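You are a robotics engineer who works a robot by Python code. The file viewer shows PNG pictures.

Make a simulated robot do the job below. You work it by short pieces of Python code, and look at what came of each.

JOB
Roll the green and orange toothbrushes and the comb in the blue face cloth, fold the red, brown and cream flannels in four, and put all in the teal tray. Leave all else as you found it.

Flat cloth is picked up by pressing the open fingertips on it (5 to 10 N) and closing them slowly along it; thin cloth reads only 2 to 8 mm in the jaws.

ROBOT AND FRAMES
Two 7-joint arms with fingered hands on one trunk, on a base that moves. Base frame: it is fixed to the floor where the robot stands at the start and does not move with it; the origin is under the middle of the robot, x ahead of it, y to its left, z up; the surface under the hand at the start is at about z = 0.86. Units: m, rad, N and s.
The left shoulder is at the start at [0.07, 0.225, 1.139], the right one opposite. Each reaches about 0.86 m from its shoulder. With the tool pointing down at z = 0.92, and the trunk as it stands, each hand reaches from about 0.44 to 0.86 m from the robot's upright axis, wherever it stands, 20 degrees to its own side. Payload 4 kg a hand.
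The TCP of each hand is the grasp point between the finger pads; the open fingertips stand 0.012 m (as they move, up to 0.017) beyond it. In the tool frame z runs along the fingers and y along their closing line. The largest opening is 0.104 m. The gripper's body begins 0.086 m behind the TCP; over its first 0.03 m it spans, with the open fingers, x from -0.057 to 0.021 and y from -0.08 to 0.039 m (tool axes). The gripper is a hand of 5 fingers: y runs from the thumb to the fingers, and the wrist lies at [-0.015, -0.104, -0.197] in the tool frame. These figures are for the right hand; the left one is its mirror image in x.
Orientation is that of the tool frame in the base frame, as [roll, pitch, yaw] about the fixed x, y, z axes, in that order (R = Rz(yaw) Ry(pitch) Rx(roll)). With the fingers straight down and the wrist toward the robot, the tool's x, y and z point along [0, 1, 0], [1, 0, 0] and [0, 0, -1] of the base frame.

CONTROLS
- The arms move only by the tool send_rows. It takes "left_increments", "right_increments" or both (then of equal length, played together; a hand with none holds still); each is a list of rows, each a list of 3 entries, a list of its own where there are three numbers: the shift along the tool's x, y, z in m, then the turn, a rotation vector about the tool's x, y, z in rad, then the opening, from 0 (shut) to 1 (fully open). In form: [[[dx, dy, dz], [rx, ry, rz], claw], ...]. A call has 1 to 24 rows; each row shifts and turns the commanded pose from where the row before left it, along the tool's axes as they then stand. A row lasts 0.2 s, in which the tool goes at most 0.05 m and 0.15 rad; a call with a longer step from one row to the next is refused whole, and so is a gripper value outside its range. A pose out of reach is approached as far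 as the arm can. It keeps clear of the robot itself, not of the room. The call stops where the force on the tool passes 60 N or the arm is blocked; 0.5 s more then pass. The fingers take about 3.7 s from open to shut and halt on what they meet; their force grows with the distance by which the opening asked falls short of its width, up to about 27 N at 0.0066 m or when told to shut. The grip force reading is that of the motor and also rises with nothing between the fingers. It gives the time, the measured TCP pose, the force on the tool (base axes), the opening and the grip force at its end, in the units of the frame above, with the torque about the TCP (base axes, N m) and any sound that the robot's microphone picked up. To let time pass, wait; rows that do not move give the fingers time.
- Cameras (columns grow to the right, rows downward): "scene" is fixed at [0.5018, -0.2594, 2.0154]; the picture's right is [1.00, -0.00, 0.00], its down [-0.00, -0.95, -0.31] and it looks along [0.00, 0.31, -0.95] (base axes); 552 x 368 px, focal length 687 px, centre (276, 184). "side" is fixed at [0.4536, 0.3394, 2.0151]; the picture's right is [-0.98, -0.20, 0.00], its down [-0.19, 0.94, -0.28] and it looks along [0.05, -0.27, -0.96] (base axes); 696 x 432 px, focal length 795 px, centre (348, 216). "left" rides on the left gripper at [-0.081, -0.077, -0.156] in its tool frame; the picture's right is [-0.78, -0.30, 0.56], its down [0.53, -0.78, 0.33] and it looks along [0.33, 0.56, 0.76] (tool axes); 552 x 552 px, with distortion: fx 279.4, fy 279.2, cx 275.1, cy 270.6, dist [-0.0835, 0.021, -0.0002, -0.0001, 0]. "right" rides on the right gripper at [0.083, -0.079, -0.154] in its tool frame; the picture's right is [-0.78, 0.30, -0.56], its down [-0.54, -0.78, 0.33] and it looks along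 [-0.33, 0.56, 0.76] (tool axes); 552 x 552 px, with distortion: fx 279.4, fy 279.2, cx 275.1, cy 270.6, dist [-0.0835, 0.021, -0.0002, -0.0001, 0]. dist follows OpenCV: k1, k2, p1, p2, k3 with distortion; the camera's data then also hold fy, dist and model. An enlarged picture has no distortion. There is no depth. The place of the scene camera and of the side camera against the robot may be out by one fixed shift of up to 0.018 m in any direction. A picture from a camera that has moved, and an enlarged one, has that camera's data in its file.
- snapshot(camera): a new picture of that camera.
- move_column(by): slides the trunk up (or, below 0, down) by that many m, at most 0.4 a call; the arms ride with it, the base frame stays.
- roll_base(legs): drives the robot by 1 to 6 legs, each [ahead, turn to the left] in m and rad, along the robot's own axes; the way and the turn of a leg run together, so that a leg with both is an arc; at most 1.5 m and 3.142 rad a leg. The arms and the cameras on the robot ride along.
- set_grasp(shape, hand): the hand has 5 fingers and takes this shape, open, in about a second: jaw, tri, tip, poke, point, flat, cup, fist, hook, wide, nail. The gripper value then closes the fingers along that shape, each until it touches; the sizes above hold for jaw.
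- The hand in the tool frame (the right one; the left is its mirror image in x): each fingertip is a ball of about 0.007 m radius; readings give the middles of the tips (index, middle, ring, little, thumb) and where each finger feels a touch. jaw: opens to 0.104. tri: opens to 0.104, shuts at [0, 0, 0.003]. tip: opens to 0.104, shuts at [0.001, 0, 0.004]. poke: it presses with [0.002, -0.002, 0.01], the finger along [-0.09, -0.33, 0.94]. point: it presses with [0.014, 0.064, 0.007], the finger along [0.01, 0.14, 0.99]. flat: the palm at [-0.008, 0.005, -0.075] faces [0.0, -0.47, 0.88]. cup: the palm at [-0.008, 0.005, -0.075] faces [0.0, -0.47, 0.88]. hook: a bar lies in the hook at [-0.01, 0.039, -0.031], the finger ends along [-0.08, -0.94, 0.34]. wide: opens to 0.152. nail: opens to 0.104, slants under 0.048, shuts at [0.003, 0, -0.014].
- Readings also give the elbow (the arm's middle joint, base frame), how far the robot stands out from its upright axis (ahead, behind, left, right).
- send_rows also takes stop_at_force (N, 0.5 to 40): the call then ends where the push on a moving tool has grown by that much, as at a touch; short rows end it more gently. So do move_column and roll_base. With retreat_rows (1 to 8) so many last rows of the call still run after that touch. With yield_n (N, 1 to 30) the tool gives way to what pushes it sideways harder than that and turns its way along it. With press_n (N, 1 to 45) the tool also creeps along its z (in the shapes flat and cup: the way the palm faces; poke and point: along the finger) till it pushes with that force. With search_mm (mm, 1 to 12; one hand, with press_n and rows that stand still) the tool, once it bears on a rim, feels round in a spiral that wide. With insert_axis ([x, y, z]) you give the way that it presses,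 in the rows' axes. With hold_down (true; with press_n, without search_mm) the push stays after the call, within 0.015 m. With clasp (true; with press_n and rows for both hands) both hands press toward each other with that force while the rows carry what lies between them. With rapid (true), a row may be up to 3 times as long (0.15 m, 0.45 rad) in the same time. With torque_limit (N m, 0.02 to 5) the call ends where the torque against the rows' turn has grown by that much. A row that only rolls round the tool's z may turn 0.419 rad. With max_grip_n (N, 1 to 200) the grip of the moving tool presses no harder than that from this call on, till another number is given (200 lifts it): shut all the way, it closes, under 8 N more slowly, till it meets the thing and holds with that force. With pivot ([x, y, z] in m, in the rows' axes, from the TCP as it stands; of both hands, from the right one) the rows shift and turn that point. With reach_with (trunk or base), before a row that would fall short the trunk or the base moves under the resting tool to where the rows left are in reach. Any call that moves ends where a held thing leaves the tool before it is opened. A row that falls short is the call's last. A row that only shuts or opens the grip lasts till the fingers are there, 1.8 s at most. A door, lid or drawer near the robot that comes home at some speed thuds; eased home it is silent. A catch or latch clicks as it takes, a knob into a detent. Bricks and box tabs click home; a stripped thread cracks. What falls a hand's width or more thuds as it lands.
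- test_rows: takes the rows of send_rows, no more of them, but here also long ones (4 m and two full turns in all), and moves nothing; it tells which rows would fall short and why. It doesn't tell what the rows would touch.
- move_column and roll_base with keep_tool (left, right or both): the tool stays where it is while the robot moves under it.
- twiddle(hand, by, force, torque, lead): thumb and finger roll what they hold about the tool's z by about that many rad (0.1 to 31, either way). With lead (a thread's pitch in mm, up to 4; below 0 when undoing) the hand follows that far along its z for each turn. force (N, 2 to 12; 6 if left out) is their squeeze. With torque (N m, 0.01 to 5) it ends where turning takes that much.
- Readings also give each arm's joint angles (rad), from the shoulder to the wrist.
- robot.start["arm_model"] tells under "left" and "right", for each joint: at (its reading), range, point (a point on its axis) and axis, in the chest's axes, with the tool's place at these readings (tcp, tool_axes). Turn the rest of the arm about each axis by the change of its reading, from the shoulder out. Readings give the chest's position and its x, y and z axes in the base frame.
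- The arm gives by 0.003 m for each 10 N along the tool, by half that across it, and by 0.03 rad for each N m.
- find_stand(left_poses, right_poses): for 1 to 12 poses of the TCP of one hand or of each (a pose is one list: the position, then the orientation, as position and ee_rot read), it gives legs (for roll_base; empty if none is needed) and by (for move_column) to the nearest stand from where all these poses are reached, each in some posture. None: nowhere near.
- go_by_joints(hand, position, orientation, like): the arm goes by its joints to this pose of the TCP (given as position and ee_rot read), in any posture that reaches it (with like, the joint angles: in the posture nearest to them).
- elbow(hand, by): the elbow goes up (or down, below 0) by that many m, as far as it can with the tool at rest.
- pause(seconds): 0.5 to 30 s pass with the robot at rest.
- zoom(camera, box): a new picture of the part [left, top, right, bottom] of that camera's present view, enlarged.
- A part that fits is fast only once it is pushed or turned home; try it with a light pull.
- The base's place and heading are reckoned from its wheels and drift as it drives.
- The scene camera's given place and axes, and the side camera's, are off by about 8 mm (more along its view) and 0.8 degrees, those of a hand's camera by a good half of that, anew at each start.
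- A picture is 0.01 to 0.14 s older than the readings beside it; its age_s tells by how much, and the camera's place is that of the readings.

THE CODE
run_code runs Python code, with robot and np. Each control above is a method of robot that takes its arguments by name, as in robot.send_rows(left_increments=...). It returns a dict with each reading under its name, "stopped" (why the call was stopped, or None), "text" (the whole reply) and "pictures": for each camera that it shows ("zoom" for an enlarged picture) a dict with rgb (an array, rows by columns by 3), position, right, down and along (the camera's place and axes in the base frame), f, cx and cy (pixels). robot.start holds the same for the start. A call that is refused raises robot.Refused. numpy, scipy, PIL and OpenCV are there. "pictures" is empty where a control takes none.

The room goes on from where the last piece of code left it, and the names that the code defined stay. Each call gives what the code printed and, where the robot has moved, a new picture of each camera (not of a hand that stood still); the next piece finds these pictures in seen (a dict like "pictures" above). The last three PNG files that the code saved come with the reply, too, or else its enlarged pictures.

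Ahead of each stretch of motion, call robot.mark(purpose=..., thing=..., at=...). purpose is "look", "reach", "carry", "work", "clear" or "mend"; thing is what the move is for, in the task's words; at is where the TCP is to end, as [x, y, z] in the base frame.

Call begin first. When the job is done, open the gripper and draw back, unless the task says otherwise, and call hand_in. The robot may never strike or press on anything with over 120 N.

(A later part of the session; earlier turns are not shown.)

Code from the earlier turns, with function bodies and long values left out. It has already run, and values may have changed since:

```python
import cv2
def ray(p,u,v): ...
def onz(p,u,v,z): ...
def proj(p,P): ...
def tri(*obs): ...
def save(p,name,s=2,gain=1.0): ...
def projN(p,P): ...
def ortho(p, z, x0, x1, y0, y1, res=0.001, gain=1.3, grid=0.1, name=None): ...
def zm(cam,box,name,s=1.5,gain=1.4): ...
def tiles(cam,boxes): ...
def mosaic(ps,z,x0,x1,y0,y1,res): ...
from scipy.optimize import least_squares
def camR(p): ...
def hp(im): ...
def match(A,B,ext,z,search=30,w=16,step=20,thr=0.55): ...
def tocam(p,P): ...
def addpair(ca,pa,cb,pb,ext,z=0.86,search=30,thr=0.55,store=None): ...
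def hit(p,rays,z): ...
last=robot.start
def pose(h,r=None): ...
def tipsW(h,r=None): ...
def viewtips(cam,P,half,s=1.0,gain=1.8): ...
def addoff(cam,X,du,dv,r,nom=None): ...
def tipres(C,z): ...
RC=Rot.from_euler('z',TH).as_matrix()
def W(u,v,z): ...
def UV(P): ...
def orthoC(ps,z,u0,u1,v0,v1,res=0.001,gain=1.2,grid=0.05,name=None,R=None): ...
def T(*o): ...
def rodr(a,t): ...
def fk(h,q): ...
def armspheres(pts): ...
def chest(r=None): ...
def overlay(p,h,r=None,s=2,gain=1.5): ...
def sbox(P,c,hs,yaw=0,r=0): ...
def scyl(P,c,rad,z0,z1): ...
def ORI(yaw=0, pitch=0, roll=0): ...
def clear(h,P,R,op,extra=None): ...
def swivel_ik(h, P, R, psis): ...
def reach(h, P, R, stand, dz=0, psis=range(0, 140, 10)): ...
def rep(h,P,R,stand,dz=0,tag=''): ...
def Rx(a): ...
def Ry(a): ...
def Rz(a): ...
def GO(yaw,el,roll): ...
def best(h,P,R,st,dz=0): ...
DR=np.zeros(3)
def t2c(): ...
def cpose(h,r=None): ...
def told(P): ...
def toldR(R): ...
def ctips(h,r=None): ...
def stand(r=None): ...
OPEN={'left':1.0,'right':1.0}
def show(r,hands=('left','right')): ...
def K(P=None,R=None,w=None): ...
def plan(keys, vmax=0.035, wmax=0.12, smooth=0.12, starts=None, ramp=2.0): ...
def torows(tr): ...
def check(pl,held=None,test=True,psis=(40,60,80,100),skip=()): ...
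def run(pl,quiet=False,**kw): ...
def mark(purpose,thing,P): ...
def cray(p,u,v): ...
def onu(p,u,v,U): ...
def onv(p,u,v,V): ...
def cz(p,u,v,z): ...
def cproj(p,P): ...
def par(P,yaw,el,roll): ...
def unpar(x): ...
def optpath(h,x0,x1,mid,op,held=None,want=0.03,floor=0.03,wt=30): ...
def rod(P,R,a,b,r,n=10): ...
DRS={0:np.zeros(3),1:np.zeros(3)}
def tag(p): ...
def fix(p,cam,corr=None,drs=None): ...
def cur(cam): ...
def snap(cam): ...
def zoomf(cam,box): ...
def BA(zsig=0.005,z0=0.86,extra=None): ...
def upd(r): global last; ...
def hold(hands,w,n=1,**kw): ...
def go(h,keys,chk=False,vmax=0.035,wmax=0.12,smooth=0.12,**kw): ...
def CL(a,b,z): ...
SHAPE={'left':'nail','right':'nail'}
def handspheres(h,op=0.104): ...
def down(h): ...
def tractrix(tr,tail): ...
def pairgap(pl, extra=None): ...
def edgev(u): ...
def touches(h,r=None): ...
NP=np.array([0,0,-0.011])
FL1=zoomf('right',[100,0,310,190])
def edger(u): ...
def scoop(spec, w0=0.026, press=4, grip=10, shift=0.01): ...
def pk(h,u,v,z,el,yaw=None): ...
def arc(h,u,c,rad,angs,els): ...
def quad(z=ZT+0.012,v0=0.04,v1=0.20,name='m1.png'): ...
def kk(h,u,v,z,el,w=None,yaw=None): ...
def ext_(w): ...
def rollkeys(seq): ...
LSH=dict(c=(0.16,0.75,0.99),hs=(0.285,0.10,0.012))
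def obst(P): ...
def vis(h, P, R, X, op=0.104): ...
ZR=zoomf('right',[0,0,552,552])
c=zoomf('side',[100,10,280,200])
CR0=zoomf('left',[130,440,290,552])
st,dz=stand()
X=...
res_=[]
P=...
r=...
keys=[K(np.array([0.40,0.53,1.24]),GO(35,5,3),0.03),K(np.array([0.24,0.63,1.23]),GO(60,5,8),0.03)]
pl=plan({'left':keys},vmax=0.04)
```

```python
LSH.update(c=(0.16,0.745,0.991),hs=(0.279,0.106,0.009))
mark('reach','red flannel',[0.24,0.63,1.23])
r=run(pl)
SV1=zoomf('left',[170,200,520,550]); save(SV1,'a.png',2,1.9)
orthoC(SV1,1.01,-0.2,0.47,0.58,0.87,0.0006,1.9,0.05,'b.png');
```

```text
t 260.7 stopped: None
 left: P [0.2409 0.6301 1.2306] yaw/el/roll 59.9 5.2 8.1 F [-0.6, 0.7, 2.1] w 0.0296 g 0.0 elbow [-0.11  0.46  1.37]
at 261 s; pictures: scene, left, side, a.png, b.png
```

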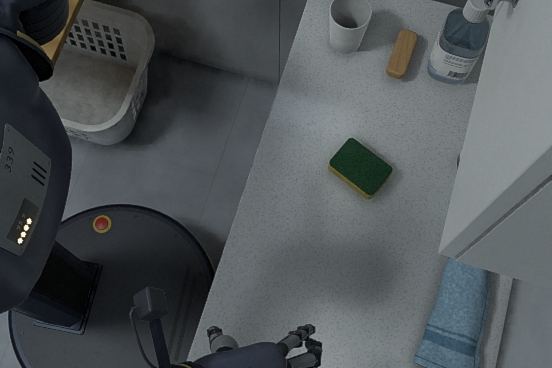

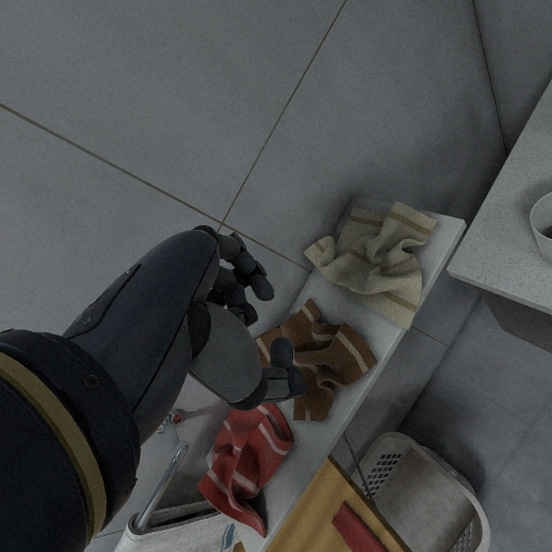

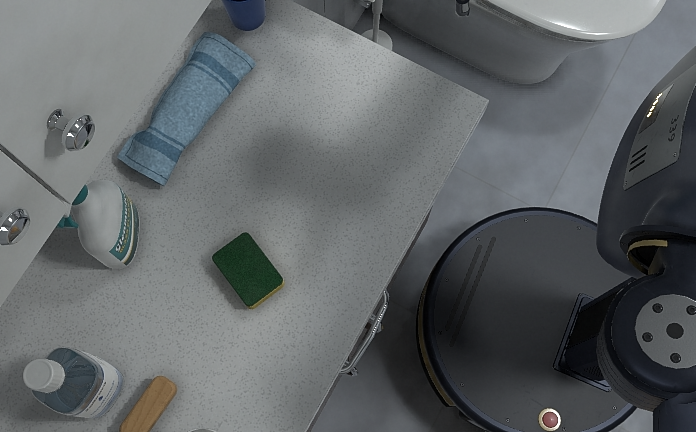

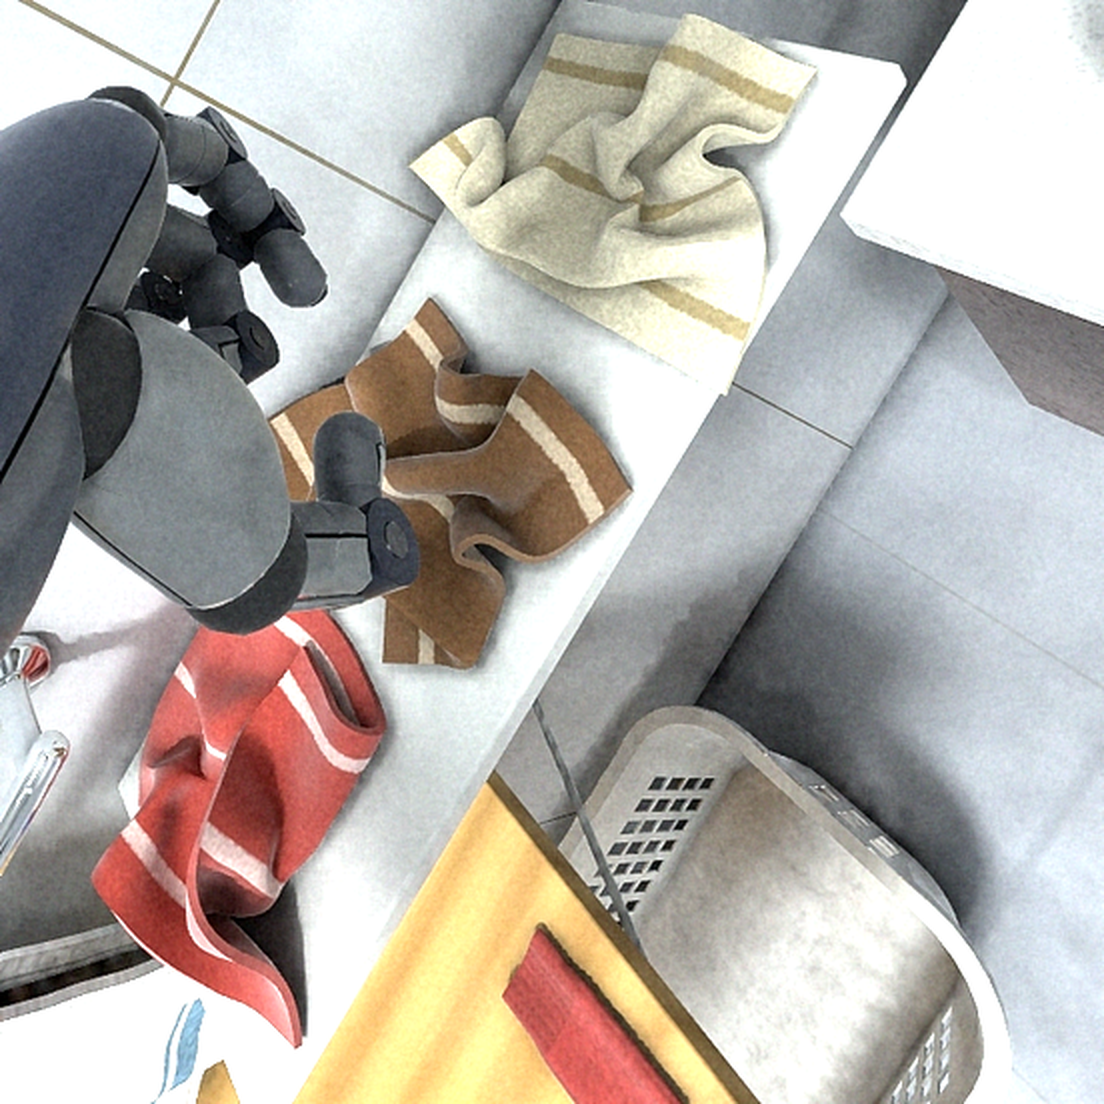

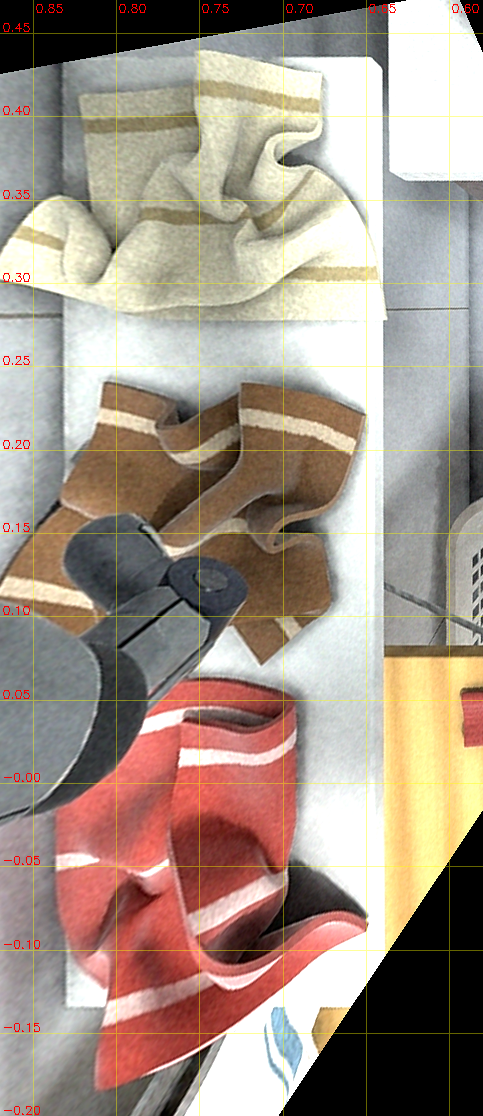

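```python
RD1=zoomf('left',[180,390,320,550]); save(RD1,'a.png',1.8,1.9)
BR1=zoomf('left',[245,285,390,430]); save(BR1,'b.png',1.6,1.9)
CM1=zoomf('left',[295,185,455,345]); 
OT=zoomf('left',[300,470,420,552]); save(OT,'c.png',1.2,1.9)
print(RD1['rgb'].shape)
```

```text
(552, 552, 3)
at 261 s; pictures: a.png, b.png, c.png
```

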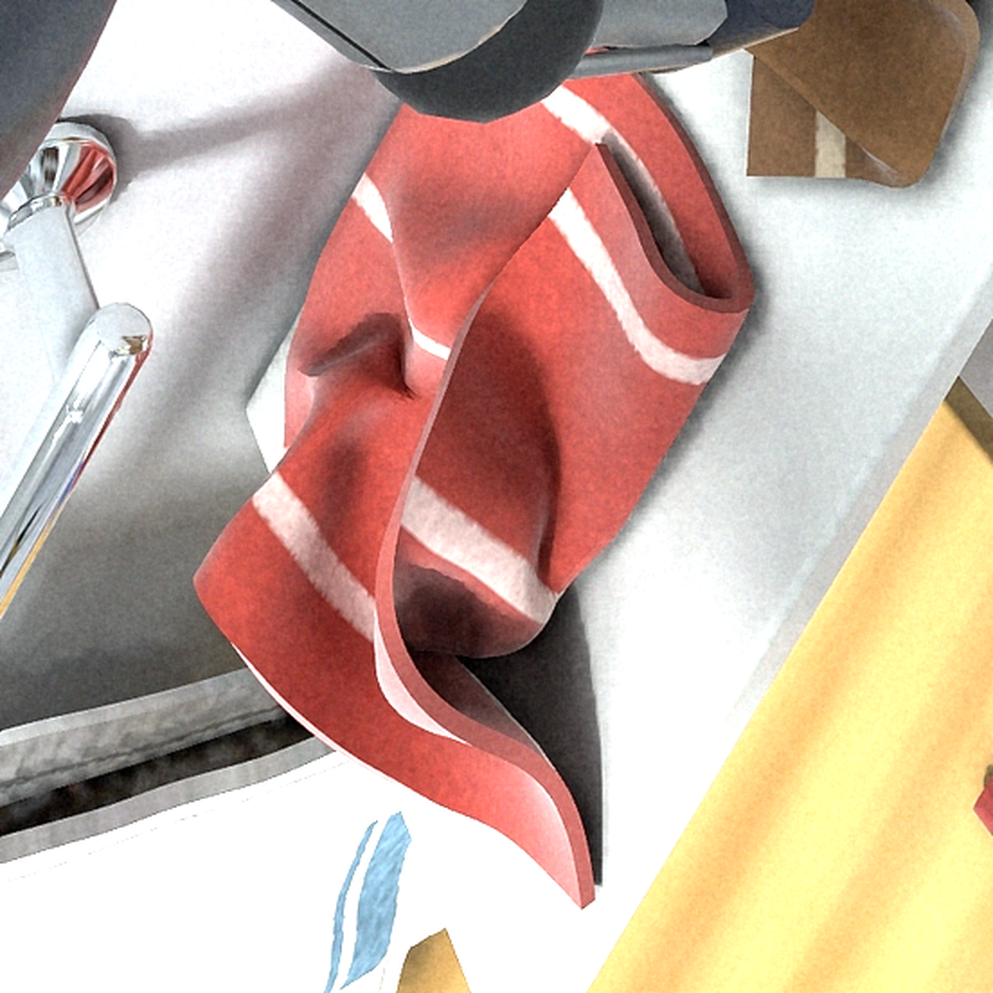

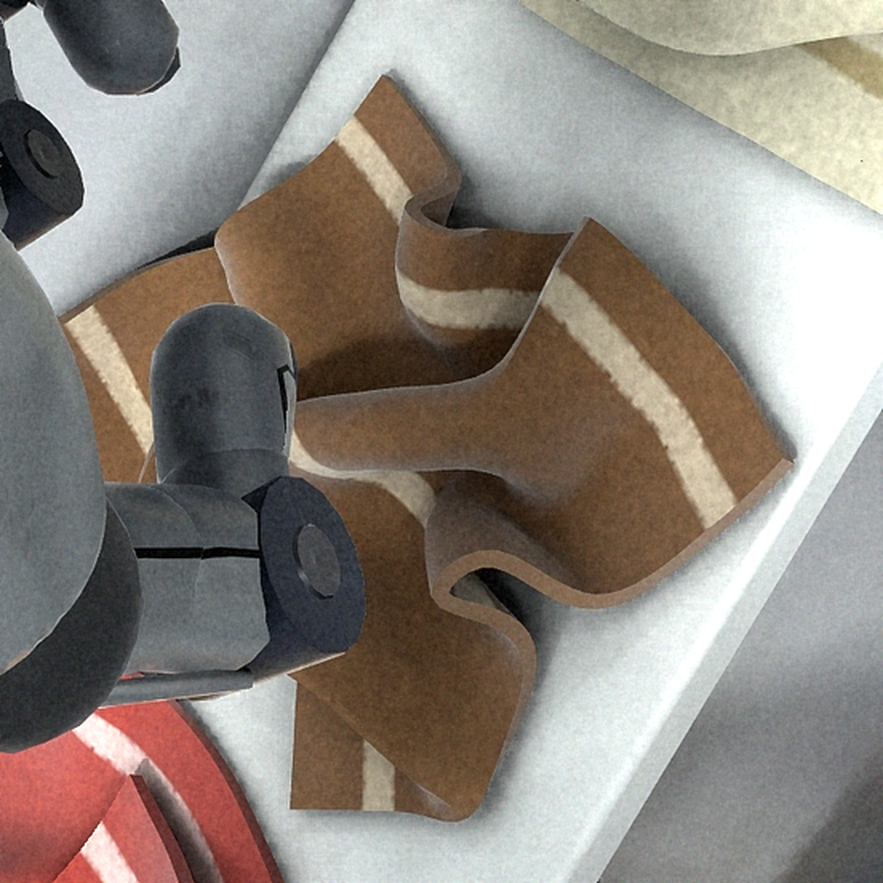

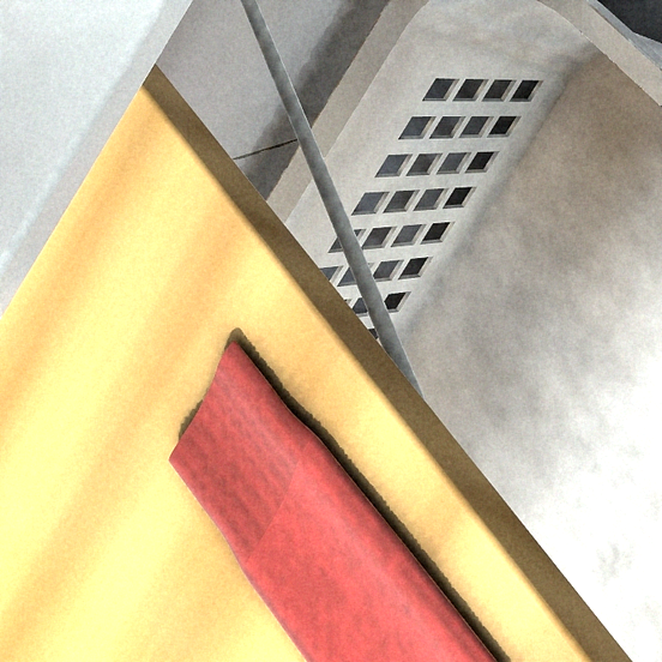

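```python
st,dz=stand()
X=np.array([[-0.085,0.655,1.01],[-0.1,0.72,1.04],[0.03,0.76,1.02],[-0.13,0.78,1.04]])
for P in [(-0.04,0.63,1.12),(-0.02,0.60,1.12),(-0.06,0.60,1.12),(-0.06,0.64,1.10)]:
  for yaw in (60,90,120):
    for el in (-10,10):
        R=GO(yaw,el,0); sol,d=reach('left',np.array(P),R,st,dz,(20,40,60,80,100))
        print(P,yaw,el,[(x[0],round(float(x[2]),2)) for x in sol if x[2]>0.05],vis('left',np.array(P),R,X,0.03))
print(last['left_joint angles'])
```

```text
(-0.04, 0.63, 1.12) 60 -10 [(40, 0.15)] [(290, 352, 0.001), (226, 330, -0.004), (266, 220, 0.024), (183, 324, -0.01)]
(-0.04, 0.63, 1.12) 60 10 [(20, 0.2), (40, 0.29)] [(302, 388, 0.002), (242, 355, -0.01), (297, 257, 0.029), (205, 348, -0.008)]
(-0.04, 0.63, 1.12) 90 -10 [(40, 0.11)] [(285, 328, 0.008), (238, 281, -0.001), (325, 191, 0.031), (204, 253, -0.004)]
(-0.04, 0.63, 1.12) 90 10 [(20, 0.24), (40, 0.26), (60, 0.06)] [(301, 362, 0.008), (261, 308, 0.005), (353, 232, 0.031), (237, 284, -0.002)]
(-0.04, 0.63, 1.12) 120 -10 [] [(291, 304, 0.017), (268, 242, 0.018), (400, 193, 0.031), (249, 196, 0.024)]
(-0.04, 0.63, 1.12) 120 10 [(20, 0.08), (40, 0.16), (60, 0.07)] [(310, 338, 0.014), (294, 273, 0.021), (426, 231, 0.031), (284, 235, 0.029)]
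(-0.02, 0.6, 1.12) 60 -10 [(40, 0.12)] [(261, 352, -0.001), (202, 330, -0.007), (242, 225, 0.009), (163, 324, -0.011)]
(-0.02, 0.6, 1.12) 60 10 [(20, 0.17), (40, 0.32)] [(274, 386, -0.005), (220, 355, -0.014), (275, 262, 0.014), (188, 348, -0.013)]
(-0.02, 0.6, 1.12) 90 -10 [(40, 0.06)] [(261, 312, 0.007), (217, 269, -0.002), (298, 184, 0.031), (187, 244, -0.011)]
(-0.02, 0.6, 1.12) 90 10 [(20, 0.13), (40, 0.13), (60, 0.07)] [(280, 345, -0.002), (245, 297, 0.002), (330, 226, 0.031), (224, 276, -0.004)]
(-0.02, 0.6, 1.12) 120 -10 [] [(276, 278, 0.009), (255, 218, 0.018), (377, 169, 0.031), (238, 176, 0.026)]
(-0.02, 0.6, 1.12) 120 10 [] [(300, 312, 0.02), (286, 253, 0.023), (404, 211, 0.031), (277, 220, 0.03)]
(-0.06, 0.6, 1.12) 60 -10 [(40, 0.13)] [(278, 321, 0.011), (218, 301, -0.0), (256, 197, 0.027), (178, 298, -0.003)]
(-0.06, 0.6, 1.12) 60 10 [(20, 0.17), (40, 0.3)] [(295, 354, 0.004), (240, 327, -0.001), (292, 238, 0.031), (206, 323, -0.005)]
(-0.06, 0.6, 1.12) 90 -10 [(40, 0.1)] [(288, 295, 0.014), (242, 250, 0.0), (327, 161, 0.031), (208, 226, -0.003)]
(-0.06, 0.6, 1.12) 90 10 [(20, 0.22), (40, 0.23), (60, 0.07)] [(308, 328, 0.016), (270, 280, 0.004), (358, 207, 0.031), (245, 260, -0.001)]
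(-0.06, 0.6, 1.12) 120 -10 [] [(308, 277, 0.029), (286, 213, 0.031), (422, 159, 0.031), (265, 169, 0.031)]
(-0.06, 0.6, 1.12) 120 10 [(20, 0.08), (40, 0.1), (60, 0.08)] [(331, 311, 0.031), (314, 248, 0.031), (449, 201, 0.031), (301, 213, 0.031)]
(-0.06, 0.64, 1.1) 60 -10 [(40, 0.2)] [(298, 342, 0.007), (229, 318, -0.005), (271, 200, 0.031), (183, 313, -0.007)]
(-0.06, 0.64, 1.1) 60 10 [(20, 0.24), (40, 0.31)] [(310, 373, 0.009), (245, 339, -0.005), (303, 238, 0.031), (205, 334, -0.006)]
(-0.06, 0.64, 1.1) 90 -10 [(40, 0.18)] [(295, 327, 0.011), (244, 275, -0.005), (339, 176, 0.031), (206, 246, -0.006)]
(-0.06, 0.64, 1.1) 90 10 [(20, 0.31), (40, 0.34), (60, 0.08)] [(309, 357, 0.012), (265, 299, 0.001), (366, 216, 0.031), (238, 274, -0.003)]
(-0.06, 0.64, 1.1) 120 -10 [] [(299, 312, 0.02), (275, 243, 0.02), (423, 189, 0.031), (253, 193, 0.026)]
(-0.06, 0.64, 1.1) 120 10 [(20, 0.19), (40, 0.23), (60, 0.1)] [(315, 342, 0.016), (298, 270, 0.024), (447, 223, 0.031), (286, 229, 0.031)]
[1.349, 2.414, -1.084, 2.316, 1.262, -1.342, 0.904]
at 261 s; pictures: none, as the robot has not moved
```

```python
keys=[K(np.array([0.10,0.65,1.17]),GO(75,8,4),0.03),K(np.array([-0.05,0.63,1.10]),GO(90,12,0),0.03)]
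pl=plan({'left':keys},vmax=0.04); check(pl)
mark('reach','red flannel',[-0.05,0.63,1.10])
r=run(pl); print(last['left_joint angles'])
RD2=zoomf('left',[210,150,440,400]); save(RD2,'a.png',1.8,1.9)
RD2b=zoomf('left',[240,270,360,390]); save(RD2b,'b.png',1.4,1.9)
```

```text
left 11 rows; hand {} low 0.2421 arm {} joint margin 0.07
  test: left hand would fall short: row 5, 6, 7, 8, 9, 10, 11 (row 5: joint 2, 6 at its end (1 is at the shoulder); short by 0.013 m and 0.017 rad; another posture of the arm reaches the last pose; with reach_with the robot looks for a place from which the rows are in reach)
left fingertips at the last pose, as now bent (base frame): [[0.153, 0.633, 1.118], [0.133, 0.607, 1.145], [0.116, 0.606, 1.152], [0.104, 0.608, 1.158], [0.14, 0.592, 1.109]]
t 262.6 stopped: None
 left: P [0.1214 0.6471 1.1804] yaw/el/roll 72.5 7.4 4.4 F [1.6, 0.6, 0.2] w 0.0296 g 0.0 elbow [-0.02  0.43  1.09]
[2.595, 2.559, -1.368, 2.347, 0.731, -2.012, 0.229]
at 263 s; pictures: scene, left, side, a.png, b.png
```

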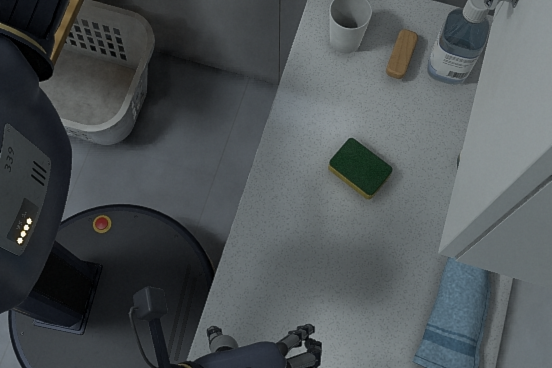

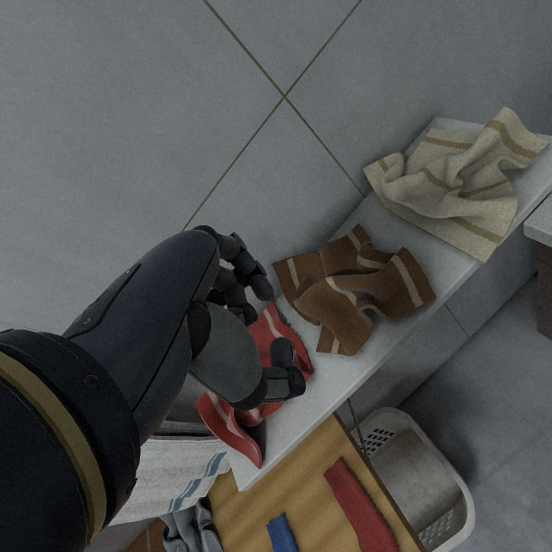

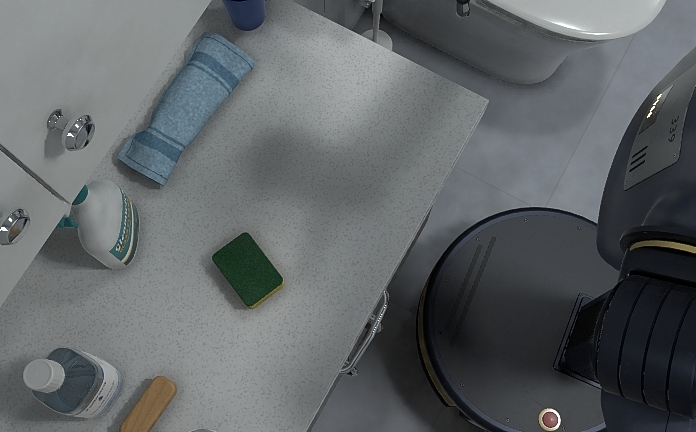

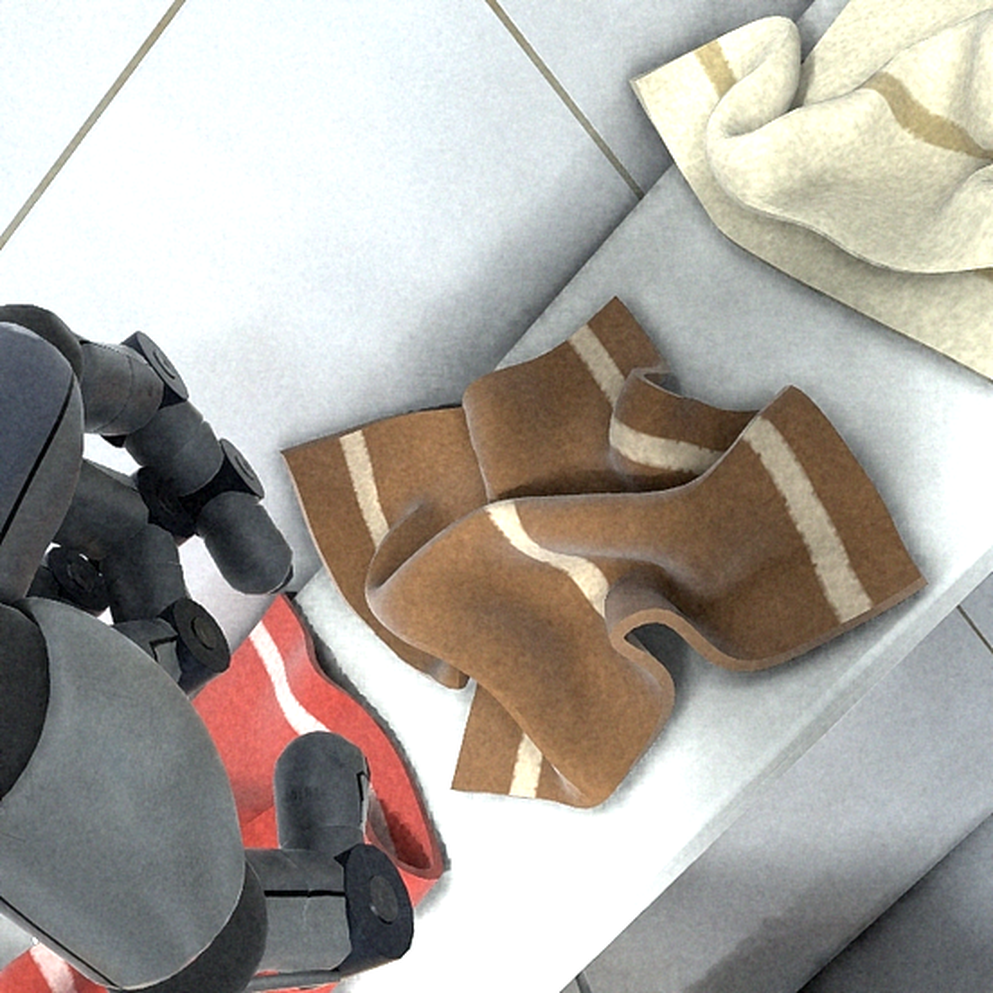

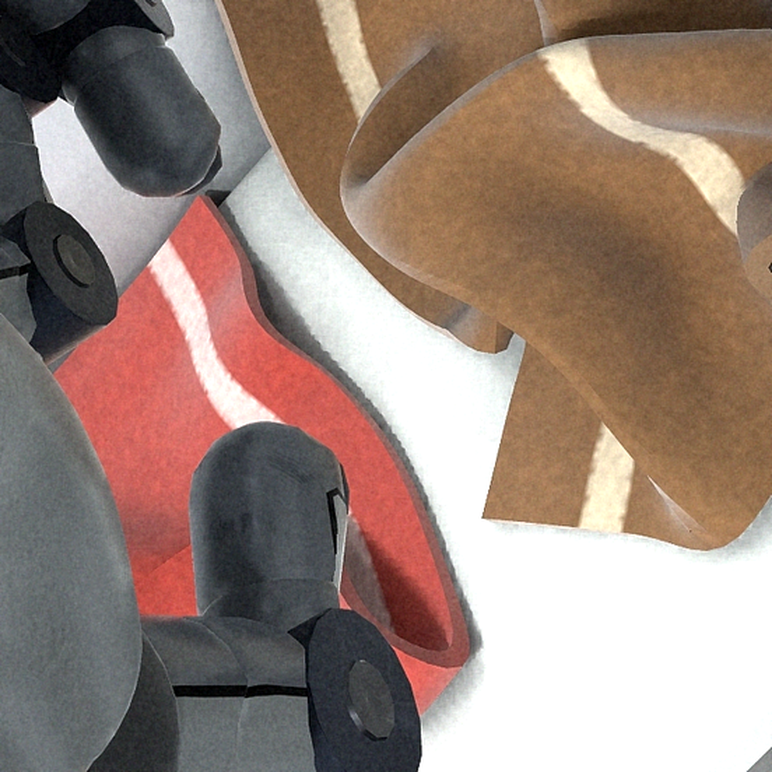

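```python
BR2=RD2
RD3=zoomf('left',[185,375,300,490]); save(RD3,'a.png',1.6,1.9)
CM2=zoomf('left',[355,95,552,275]); save(CM2,'b.png',1.6,1.7); save(CM1,'c.png',1.6,1.7)
print('brown front corner',T((BR1,789/1.6,459/1.6),(BR2,924/1.8,579/1.8)))
print('brown back corner',T((BR1,386/1.6,75/1.6),(BR2,616/1.8,297/1.8)))
print('brown near corner',T((BR1,291/1.6,808/1.6),(BR2,452/1.8,788/1.8)))
print('brown ridge',T((BR1,587/1.6,218/1.6),(BR2,791/1.8,386/1.8)))
```

```text
brown front corner (array([0.2205, 0.6526, 1.0073]), [0.0004, 0.0004])
brown back corner (array([0.2403, 0.8087, 1.0075]), [0.0006, 0.0006])
brown near corner (array([0.0706, 0.713 , 1.0098]), [0.0004, 0.0004])
brown ridge (array([0.2421, 0.7129, 1.029 ]), [0.0001, 0.0001])
at 263 s; pictures: a.png, b.png, c.png
```

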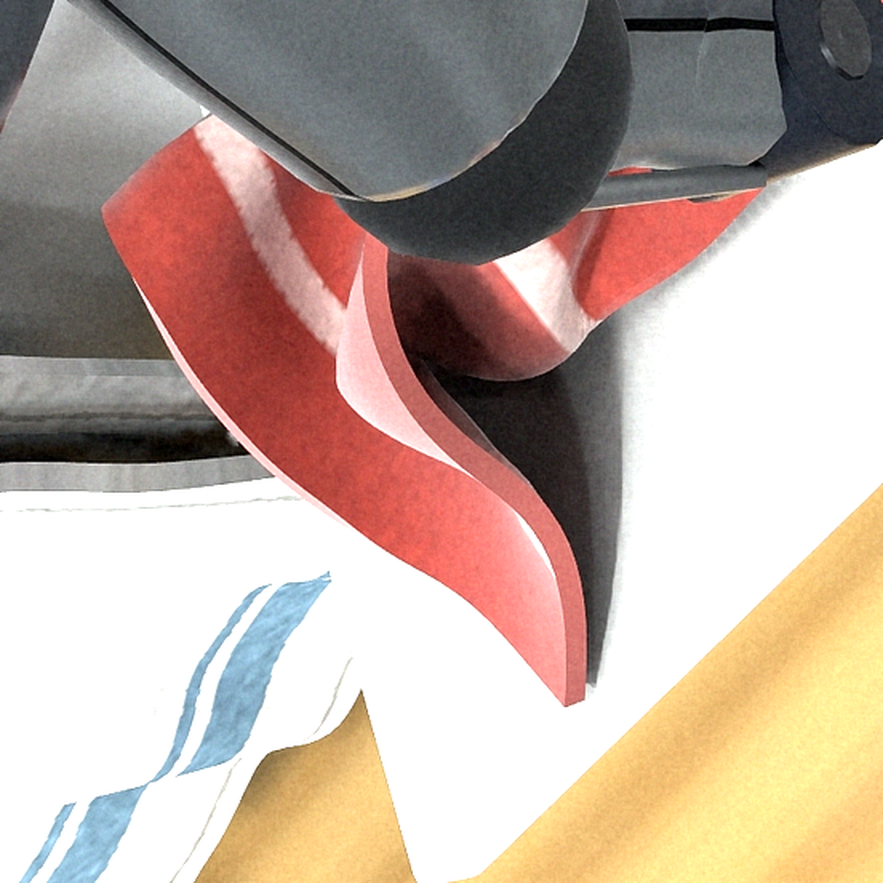

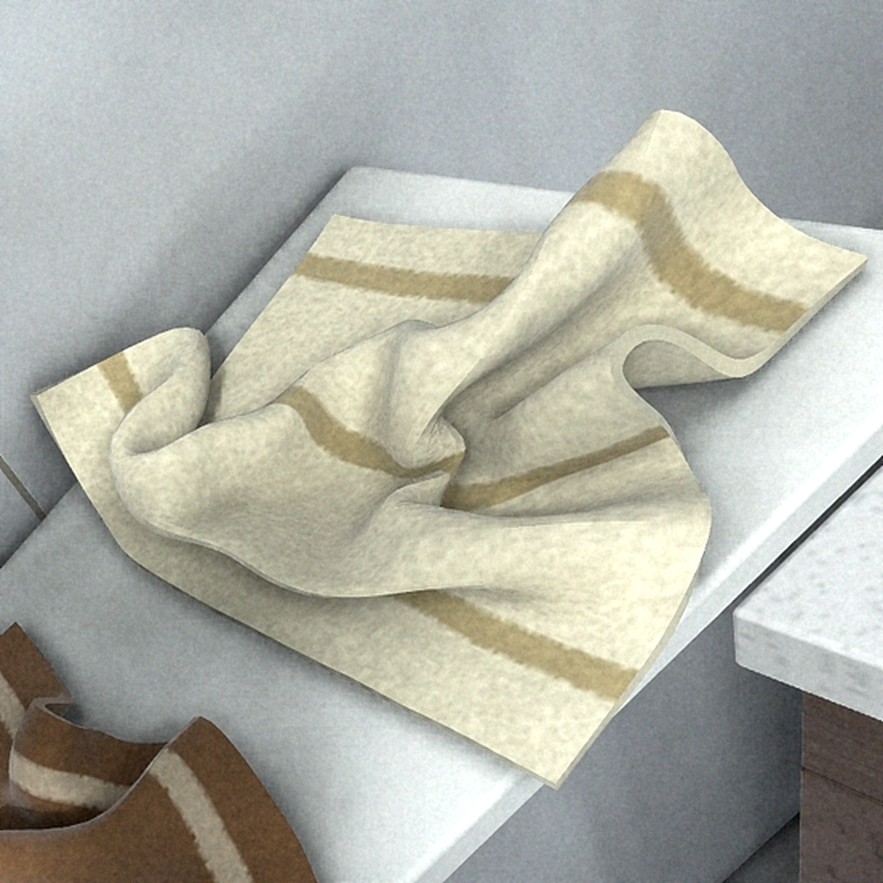

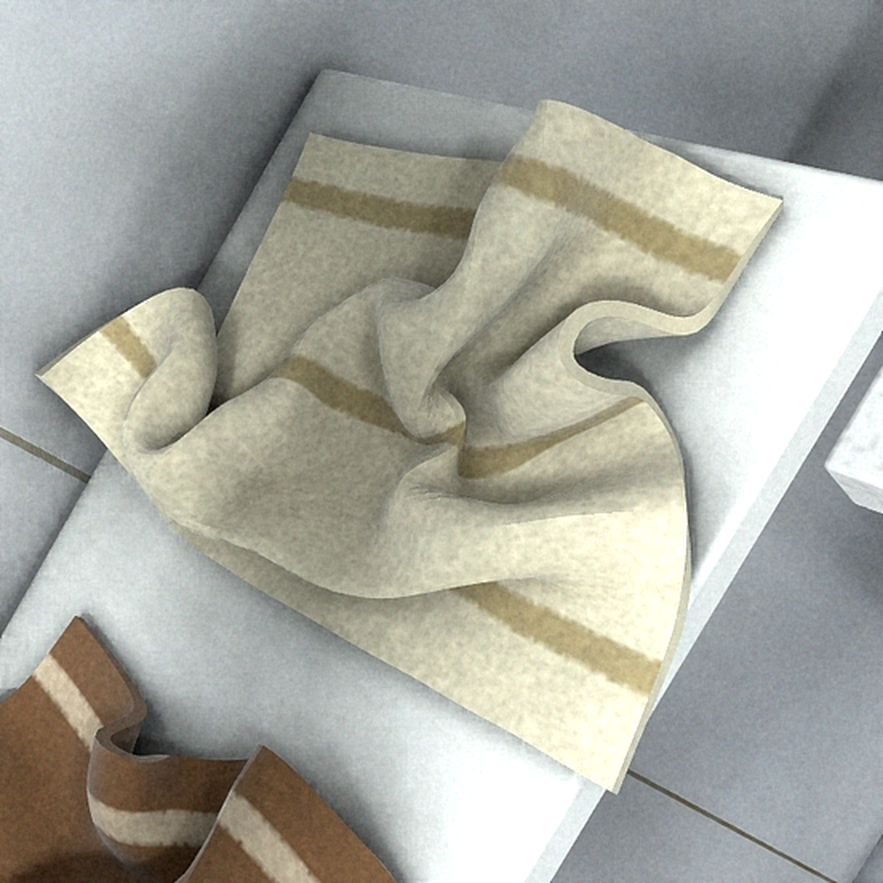

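```python
print('red corner top',T((RD1,583/1.8,908/1.8),(RD3,566/1.6,706/1.6)),'bottom',T((RD1,596/1.8,903/1.8),(RD3,585/1.6,700/1.6)))
print('red far point',T((RD1,194/1.8,578/1.8),(RD3,103/1.6,208/1.6)))
def curve3(pa,ca,pb,cb):
    # 3D points of a curve seen as polylines in two pictures
    cb=np.array(cb,float); tb=np.linspace(0,len(cb)-1,400); cbd=np.c_[np.interp(tb,np.arange(len(cb)),cb[:,0]),np.interp(tb,np.arange(len(cb)),cb[:,1])]
    rb=[cray(pb,*q) for q in cbd]; out=[]
    for q in ca:
        o1,d1=cray(pa,*q); d1=d1/np.linalg.norm(d1); bst=None
        for o2,d2 in rb:
            d2=d2/np.linalg.norm(d2); t=np.linalg.lstsq(np.c_[d1,-d2],o2-o1,rcond=None)[0]; x1=o1+t[0]*d1; x2=o2+t[1]*d2; e=np.linalg.norm(x1-x2)
            if bst is None or e<bst[0]: bst=(e,(x1+x2)/2)
        out.append(np.r_[bst[1],bst[0]])
    return np.array(out)
ca=np.array([(590,905),(583,850),(568,805),(540,765),(490,738),(440,705),(405,665),(388,620)])/1.8
cb=np.array([(575,703),(576,640),(572,580),(552,535),(520,490),(470,445),(425,400),(392,350),(376,300),(374,245)])/1.6
print(curve3(RD1,ca,RD3,cb).round(4))
ca=np.array([(540,868),(490,828),(440,805),(380,775),(310,728),(250,665)])/1.8
cb=np.array([(566,706),(520,652),(470,606),(420,574),(360,535),(290,482),(220,420),(170,350),(132,278)])/1.6
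print(curve3(RD1,ca,RD3,cb).round(4))
CMC={}
for nm_,a_,b_ in [('front-near',(618,792),(555,786)),('front-far',(781,199),(865,258)),('back-far',(311,134),(334,215)),('back-near',(38,376),(33,395))]:
    CMC[nm_]=T((CM1,a_[0]/1.6,a_[1]/1.6),(CM2,b_[0]/1.6,b_[1]/1.6)); print('cream',nm_,CMC[nm_])
print('shelf back corner',T((CM1,322/1.6,71/1.6),(CM2,351/1.6,169/1.6)))
```

```text
red corner top (array([-0.0887,  0.6504,  1.0097]), [0.0005, 0.0005]) bottom (array([-0.0836,  0.6483,  1.0104]), [0.0007, 0.0007])
red far point (array([-0.1146,  0.7662,  1.0631]), [0.0001, 0.0001])
[[-0.0878  0.6501  1.0083  0.0013]
 [-0.0887  0.6606  1.0018  0.0001]
 [-0.0725  0.6632  1.0163  0.    ]
 [-0.0687  0.6714  1.0229  0.    ]
 [-0.0547  0.6734  1.0474  0.0001]
 [-0.0534  0.6828  1.0585  0.0001]
 [-0.0529  0.6931  1.064   0.    ]
 [-0.0511  0.7029  1.0651  0.    ]]
[[-0.089   0.6609  1.0165  0.0001]
 [-0.1045  0.68    1.0114  0.0001]
 [-0.1119  0.6925  1.0168  0.0001]
 [-0.1166  0.7061  1.0269  0.0001]
 [-0.1267  0.7277  1.0339  0.0001]
 [-0.1234  0.7455  1.0481  0.0001]]
cream front-near (array([0.2786, 0.6408, 1.0024]), [0.0006, 0.0006])
cream front-far (array([0.4276, 0.6789, 1.0059]), [0.0001, 0.0001])
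cream back-far (array([0.4129, 0.8219, 1.0102]), [0.0002, 0.0002])
cream back-near (array([0.3018, 0.8374, 1.0485]), [0.0002, 0.0002])
shelf back corner (array([0.4378, 0.8396, 1.0009]), [0.0, 0.0])
at 263 s; pictures: none, as the robot has not moved
```

```python
LSH.update(c=(0.152,0.7395,0.992),hs=(0.286,0.1005,0.0095)); ZS=1.0015
print(last['stands out'])
mark('reach','red flannel',[-0.085,0.66,1.02])
r=upd(robot.roll_base(legs=[[0,np.radians(48)]],keep_tool='left')); show(r)
STAND=2; DRS[2]=DRS[1].copy()
print(stand(),last['left_joint angles']); print(r['text'][:400])
```

```text
[0.5, 0.27, 0.68, 0.57]
t 270.3 stopped: None
 left: P [0.1296 0.6465 1.1801] yaw/el/roll 71.7 7.5 4.8 F [-0.3, 0.0, 0.7] w 0.0296 g 0.0 elbow [-0.21  0.47  1.43]
 right: P [0.4177 0.3001 1.1709] yaw/el/roll 62.5 4.7 24.6 F [0.3, 0.7, -0.8] w 0.0973 g 0.0 elbow [ 0.64 -0.08  1.27]
((np.float64(0.09153225267438302), np.float64(0.018753522542826376), np.float64(53.08538960050998)), np.float64(0.17190000000000016)) [2.48, 1.094, -2.473, 2.129, 1.058, -1.175, 1.388]
time_s: 270.3
left_position: [0.3217, 0.5769, 1.1801]
left_ee_rot: [3.01, -0.083, 2.524]
left_contact_force: [-0.3, 0.0, 0.7]
left_moment: [0.04, 0.07, -0.02]
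left_gripper_width: 0.0296
left_grasp_force: 0.0
left_shape: nail
left_fingertips: [[-0.0015, 0.0219, -0.0139], [0.0088, -0.0028, -0.0475], [0.0244, -0.007, -0.055], [0.037, -0.0076, -0.0621], [-0.0025, -0.022, -0.0152]]
left_joint angles: [
at 270 s; pictures: scene, right, left, side
```

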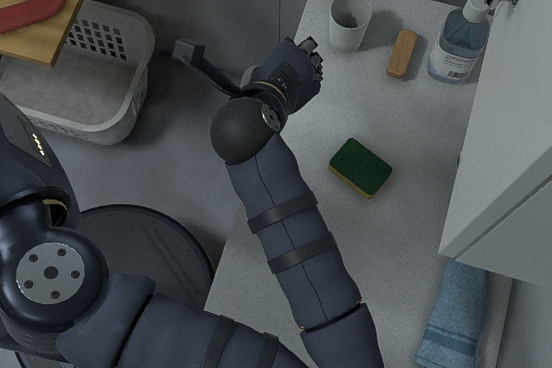

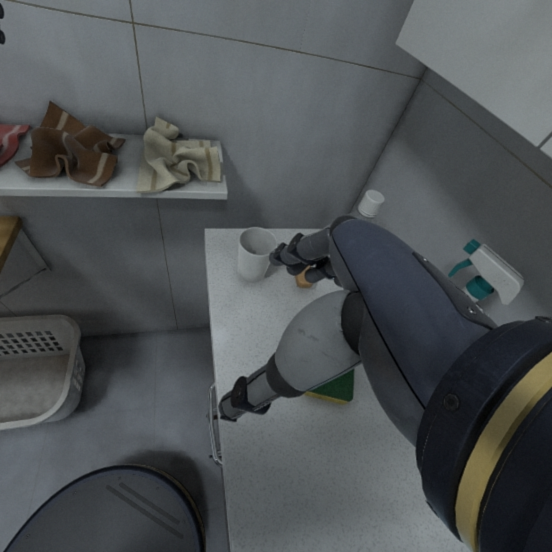

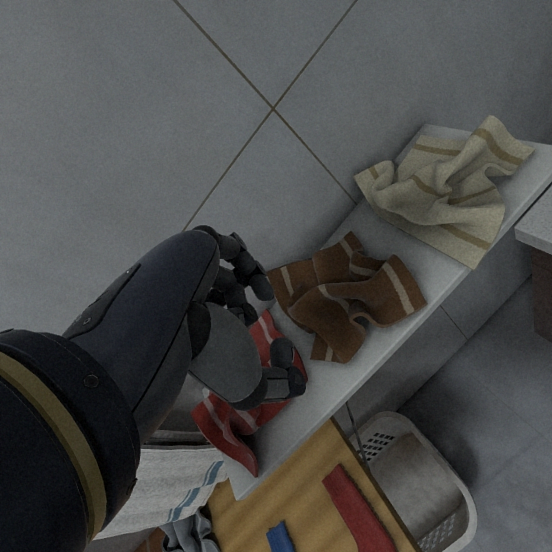

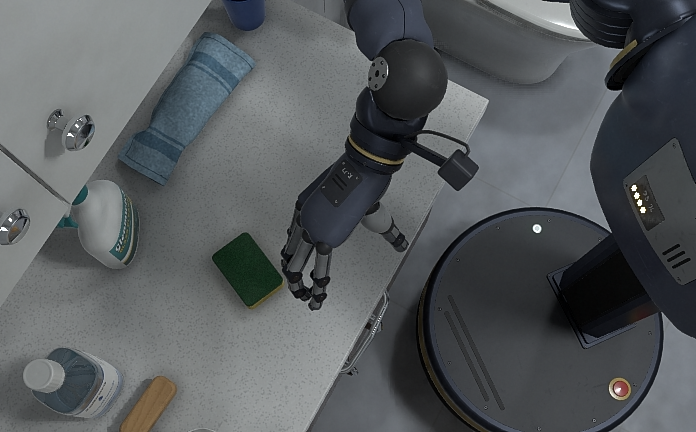

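```python
def zraw(cam,box): return tag(robot.zoom(camera=cam,box=[float(b) for b in box])['pictures']['zoom'])
KNOWN={'brownF':np.array([0.2205,0.6526,1.0073]),'brownB':np.array([0.2403,0.8087,1.0075]),'brownN':np.array([0.0706,0.713,1.0098]),
 'creamFN':np.array([0.2786,0.6408,1.0024]),'creamFF':np.array([0.4276,0.6789,1.0059]),'creamBF':np.array([0.4129,0.8219,1.0102]),'red':np.array([-0.0887,0.6504,1.0097])}
def patchfit(ref,new,X,half=18,search=25,scale=0.0005):
    # shift (u,v) between two ortho patches round the known point X
    n=(half+search); ext_=(X[0]-n*scale,X[0]+n*scale,X[1]-n*scale,X[1]+n*scale)
    a=orthoC(ref,X[2],*ext_,scale,1.0,0).astype(np.float32); b=orthoC(new,X[2],*ext_,scale,1.0,0).astype(np.float32)
    if (b.sum(2)==0).mean()>0.02 or (a.sum(2)==0).mean()>0.02: return None
    t=a[search:-search,search:-search]; s=cv2.matchTemplate(b,t,cv2.TM_CCOEFF_NORMED); i,j=np.unravel_index(np.argmax(s),s.shape)
    return np.array([-(i-search)*scale,-(j-search)*scale]),float(s[i,j])
def fitdrift(pairs,apply=True):
    # pairs: (X true, X seen) in the counter frame, with the present drift
    A=np.array([p[0][:2] for p in pairs]); B=np.array([p[1][:2] for p in pairs])
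    c=np.array(stand()[0][:2])
    def f(x):
        R2=Rz(np.degrees(x[2]))[:2,:2]; return np.r_[((B-c)@R2.T+c+x[:2]-A).ravel()/0.0007,x[:2]/0.004,x[2]/0.02]
    s=least_squares(f,np.zeros(3),x_scale=0.001); x=s.x
    print('drift fix',x.round(4),'resid',(f(x)[:-3]*0.0007).round(4))
    if apply:
        R3=Rz(np.degrees(x[2])); t3=np.r_[c+x[:2],0]-R3@np.r_[c,0]   # counter-frame map
        d=DRS[STAND]; tb=R3@np.array([d[0],d[1],0])+RC@t3
        DRS[STAND]=np.array([tb[0],tb[1],d[2]+x[2]]); DR[:]=DRS[STAND]
    return x
n1=zoomf('left',[255,110,552,407]); n2=zoomf('left',[185,375,300,490])
prs=[]
for k,X in KNOWN.items():
    ref={'b':BR2,'c':CM2,'r':RD3}[k[0]]; o=patchfit(ref,n2 if k=='red' else n1,X)
    print(k,o)
    if o and o[1]>0.8: prs.append((X,X+np.r_[o[0],0]))
fitdrift(prs); print(DR,stand())
```

```text
brownF None
brownB (array([-0.006 ,  0.0005]), 0.9757145047187805)
brownN (array([-0.005 , -0.0005]), 0.9676970839500427)
creamFN (array([-0.0045,  0.0015]), 0.9590608477592468)
creamFF None
creamBF (array([-0.006 ,  0.0025]), 0.8836617469787598)
red None
drift fix [-0.0008  0.0003 -0.0085] resid [-0.0001 -0.0004  0.0001  0.     -0.      0.0003  0.      0.0001]
[-0.0022  0.0009 -0.0046] ((np.float64(0.09071633489180007), np.float64(0.01908626418884372), np.float64(52.59744187205422)), np.float64(0.17189999999999994))
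at 270 s; pictures: 449_zoom.png, 450_zoom.png
```

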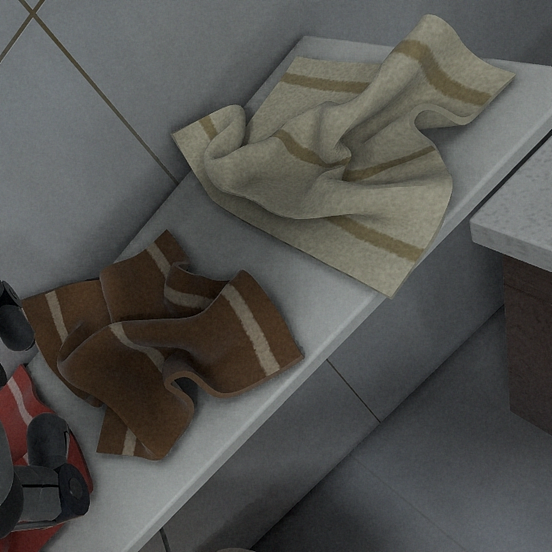

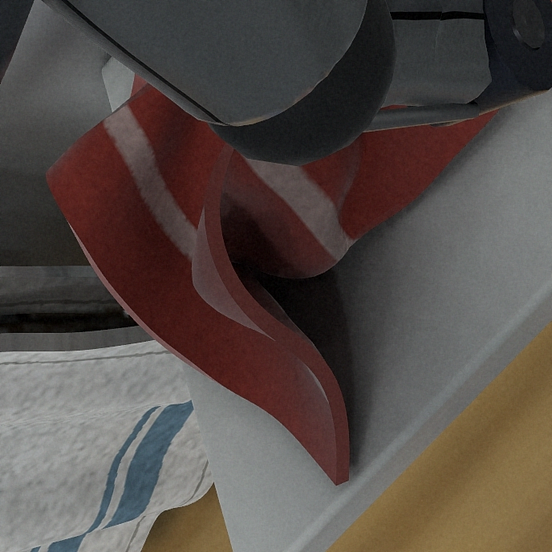

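```python
st,dz=stand()
def pin(P,R,w=None): return K(np.array(P,float)-R@NP,R,w)
for yaw,el,roll in [(5,-15,40),(5,-5,40),(15,-10,35),(5,0,30),(170,15,0)]:
    R=GO(yaw,el,roll); P=pin((-0.086,0.6635,1.016),R)[0]
    sol,d=reach('left',P,R,st,dz,(20,40,60,80,100,120)); dd,lo=clear('left',P,R,0.04)
    print(yaw,el,roll,round(d,2),[(x[0],round(float(x[2]),2)) for x in sol],{k:round(v,3) for k,v in dd.items() if v<0.05}, 'wrist',(P+R@np.array([0.015,-0.104,-0.197])).round(2))
RG=GO(10,-8,38)
keys=[K(np.array([0.02,0.63,1.13]),GO(42,0,22),0.04),pin((-0.084,0.635,1.06),RG,0.04)]
pl=plan({'left':keys},vmax=0.04); check(pl)
```

```text
5 -15 40 0.37 [(20, 0.44), (40, 0.48), (60, 0.48), (80, 0.32), (100, 0.47), (120, 0.48)] {'lshelf': 0.001} wrist [-0.14  0.55  1.19]
5 -5 40 0.38 [(20, 0.52), (40, 0.52), (60, 0.52), (80, 0.27), (100, 0.42), (120, 0.52)] {'lshelf': 0.006} wrist [-0.17  0.55  1.18]
15 -10 35 0.37 [(20, 0.45), (40, 0.48), (60, 0.48), (80, 0.33), (100, 0.48), (120, 0.48)] {'lshelf': 0.004} wrist [-0.13  0.55  1.19]
5 0 30 0.41 [(20, 0.41), (40, 0.63), (60, 0.62), (80, 0.3), (100, 0.47), (120, 0.59)] {'lshelf': 0.009} wrist [-0.18  0.57  1.18]
170 15 0 0.45 [(20, -0.16), (40, -0.29), (60, -0.31), (80, -0.2), (100, -0.01), (120, 0.14)] {'lshelf': 0.003} wrist [0.06 0.62 1.17]
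left 13 rows; hand {} low 0.1898 arm {} joint margin 0.23
  test: every row is in reach
left fingertips at the last pose, as now bent (base frame): [[0.131, 0.624, 1.058], [0.11, 0.615, 1.094], [0.109, 0.623, 1.111], [0.11, 0.628, 1.124], [0.088, 0.629, 1.065]]
at 270 s; pictures: scene, side
```

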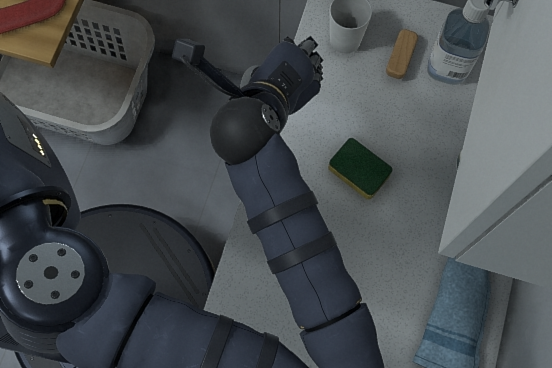

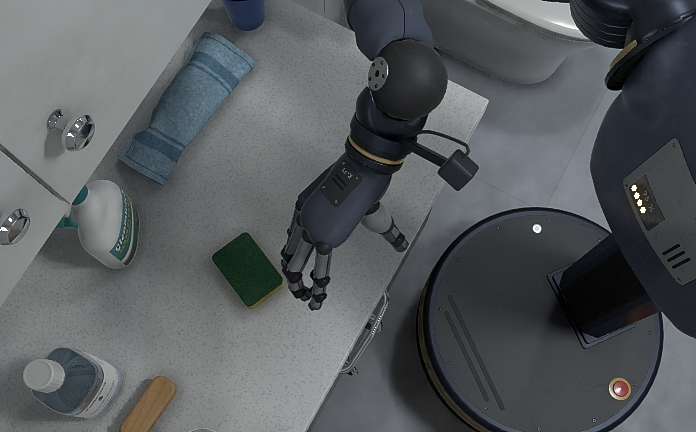

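```python
mark('reach','red flannel',[-0.084,0.64,1.05])
r=run(pl); print(last['left_joint angles'])
RD4=zoomf('left',[190,200,400,410]); save(RD4,'a.png',1.8,1.9)
print(ctips('left').round(4))
```

```text
t 273.5 stopped: None
 left: P [-0.0866  0.6415  1.0517] yaw/el/roll 10.1 -8.1 38.1 F [0.6, 0.5, 0.6] w 0.0403 g 0.1 elbow [-0.36  0.29  1.24]
[1.983, 2.065, -2.112, 2.173, 1.119, -0.773, -0.763]
[[-0.0571  0.6371  1.0578]
 [-0.0794  0.62    1.0945]
 [-0.0827  0.6272  1.1104]
 [-0.0824  0.6329  1.1238]
 [-0.1109  0.6271  1.0662]]
at 273 s; pictures: scene, left, side, a.png
```

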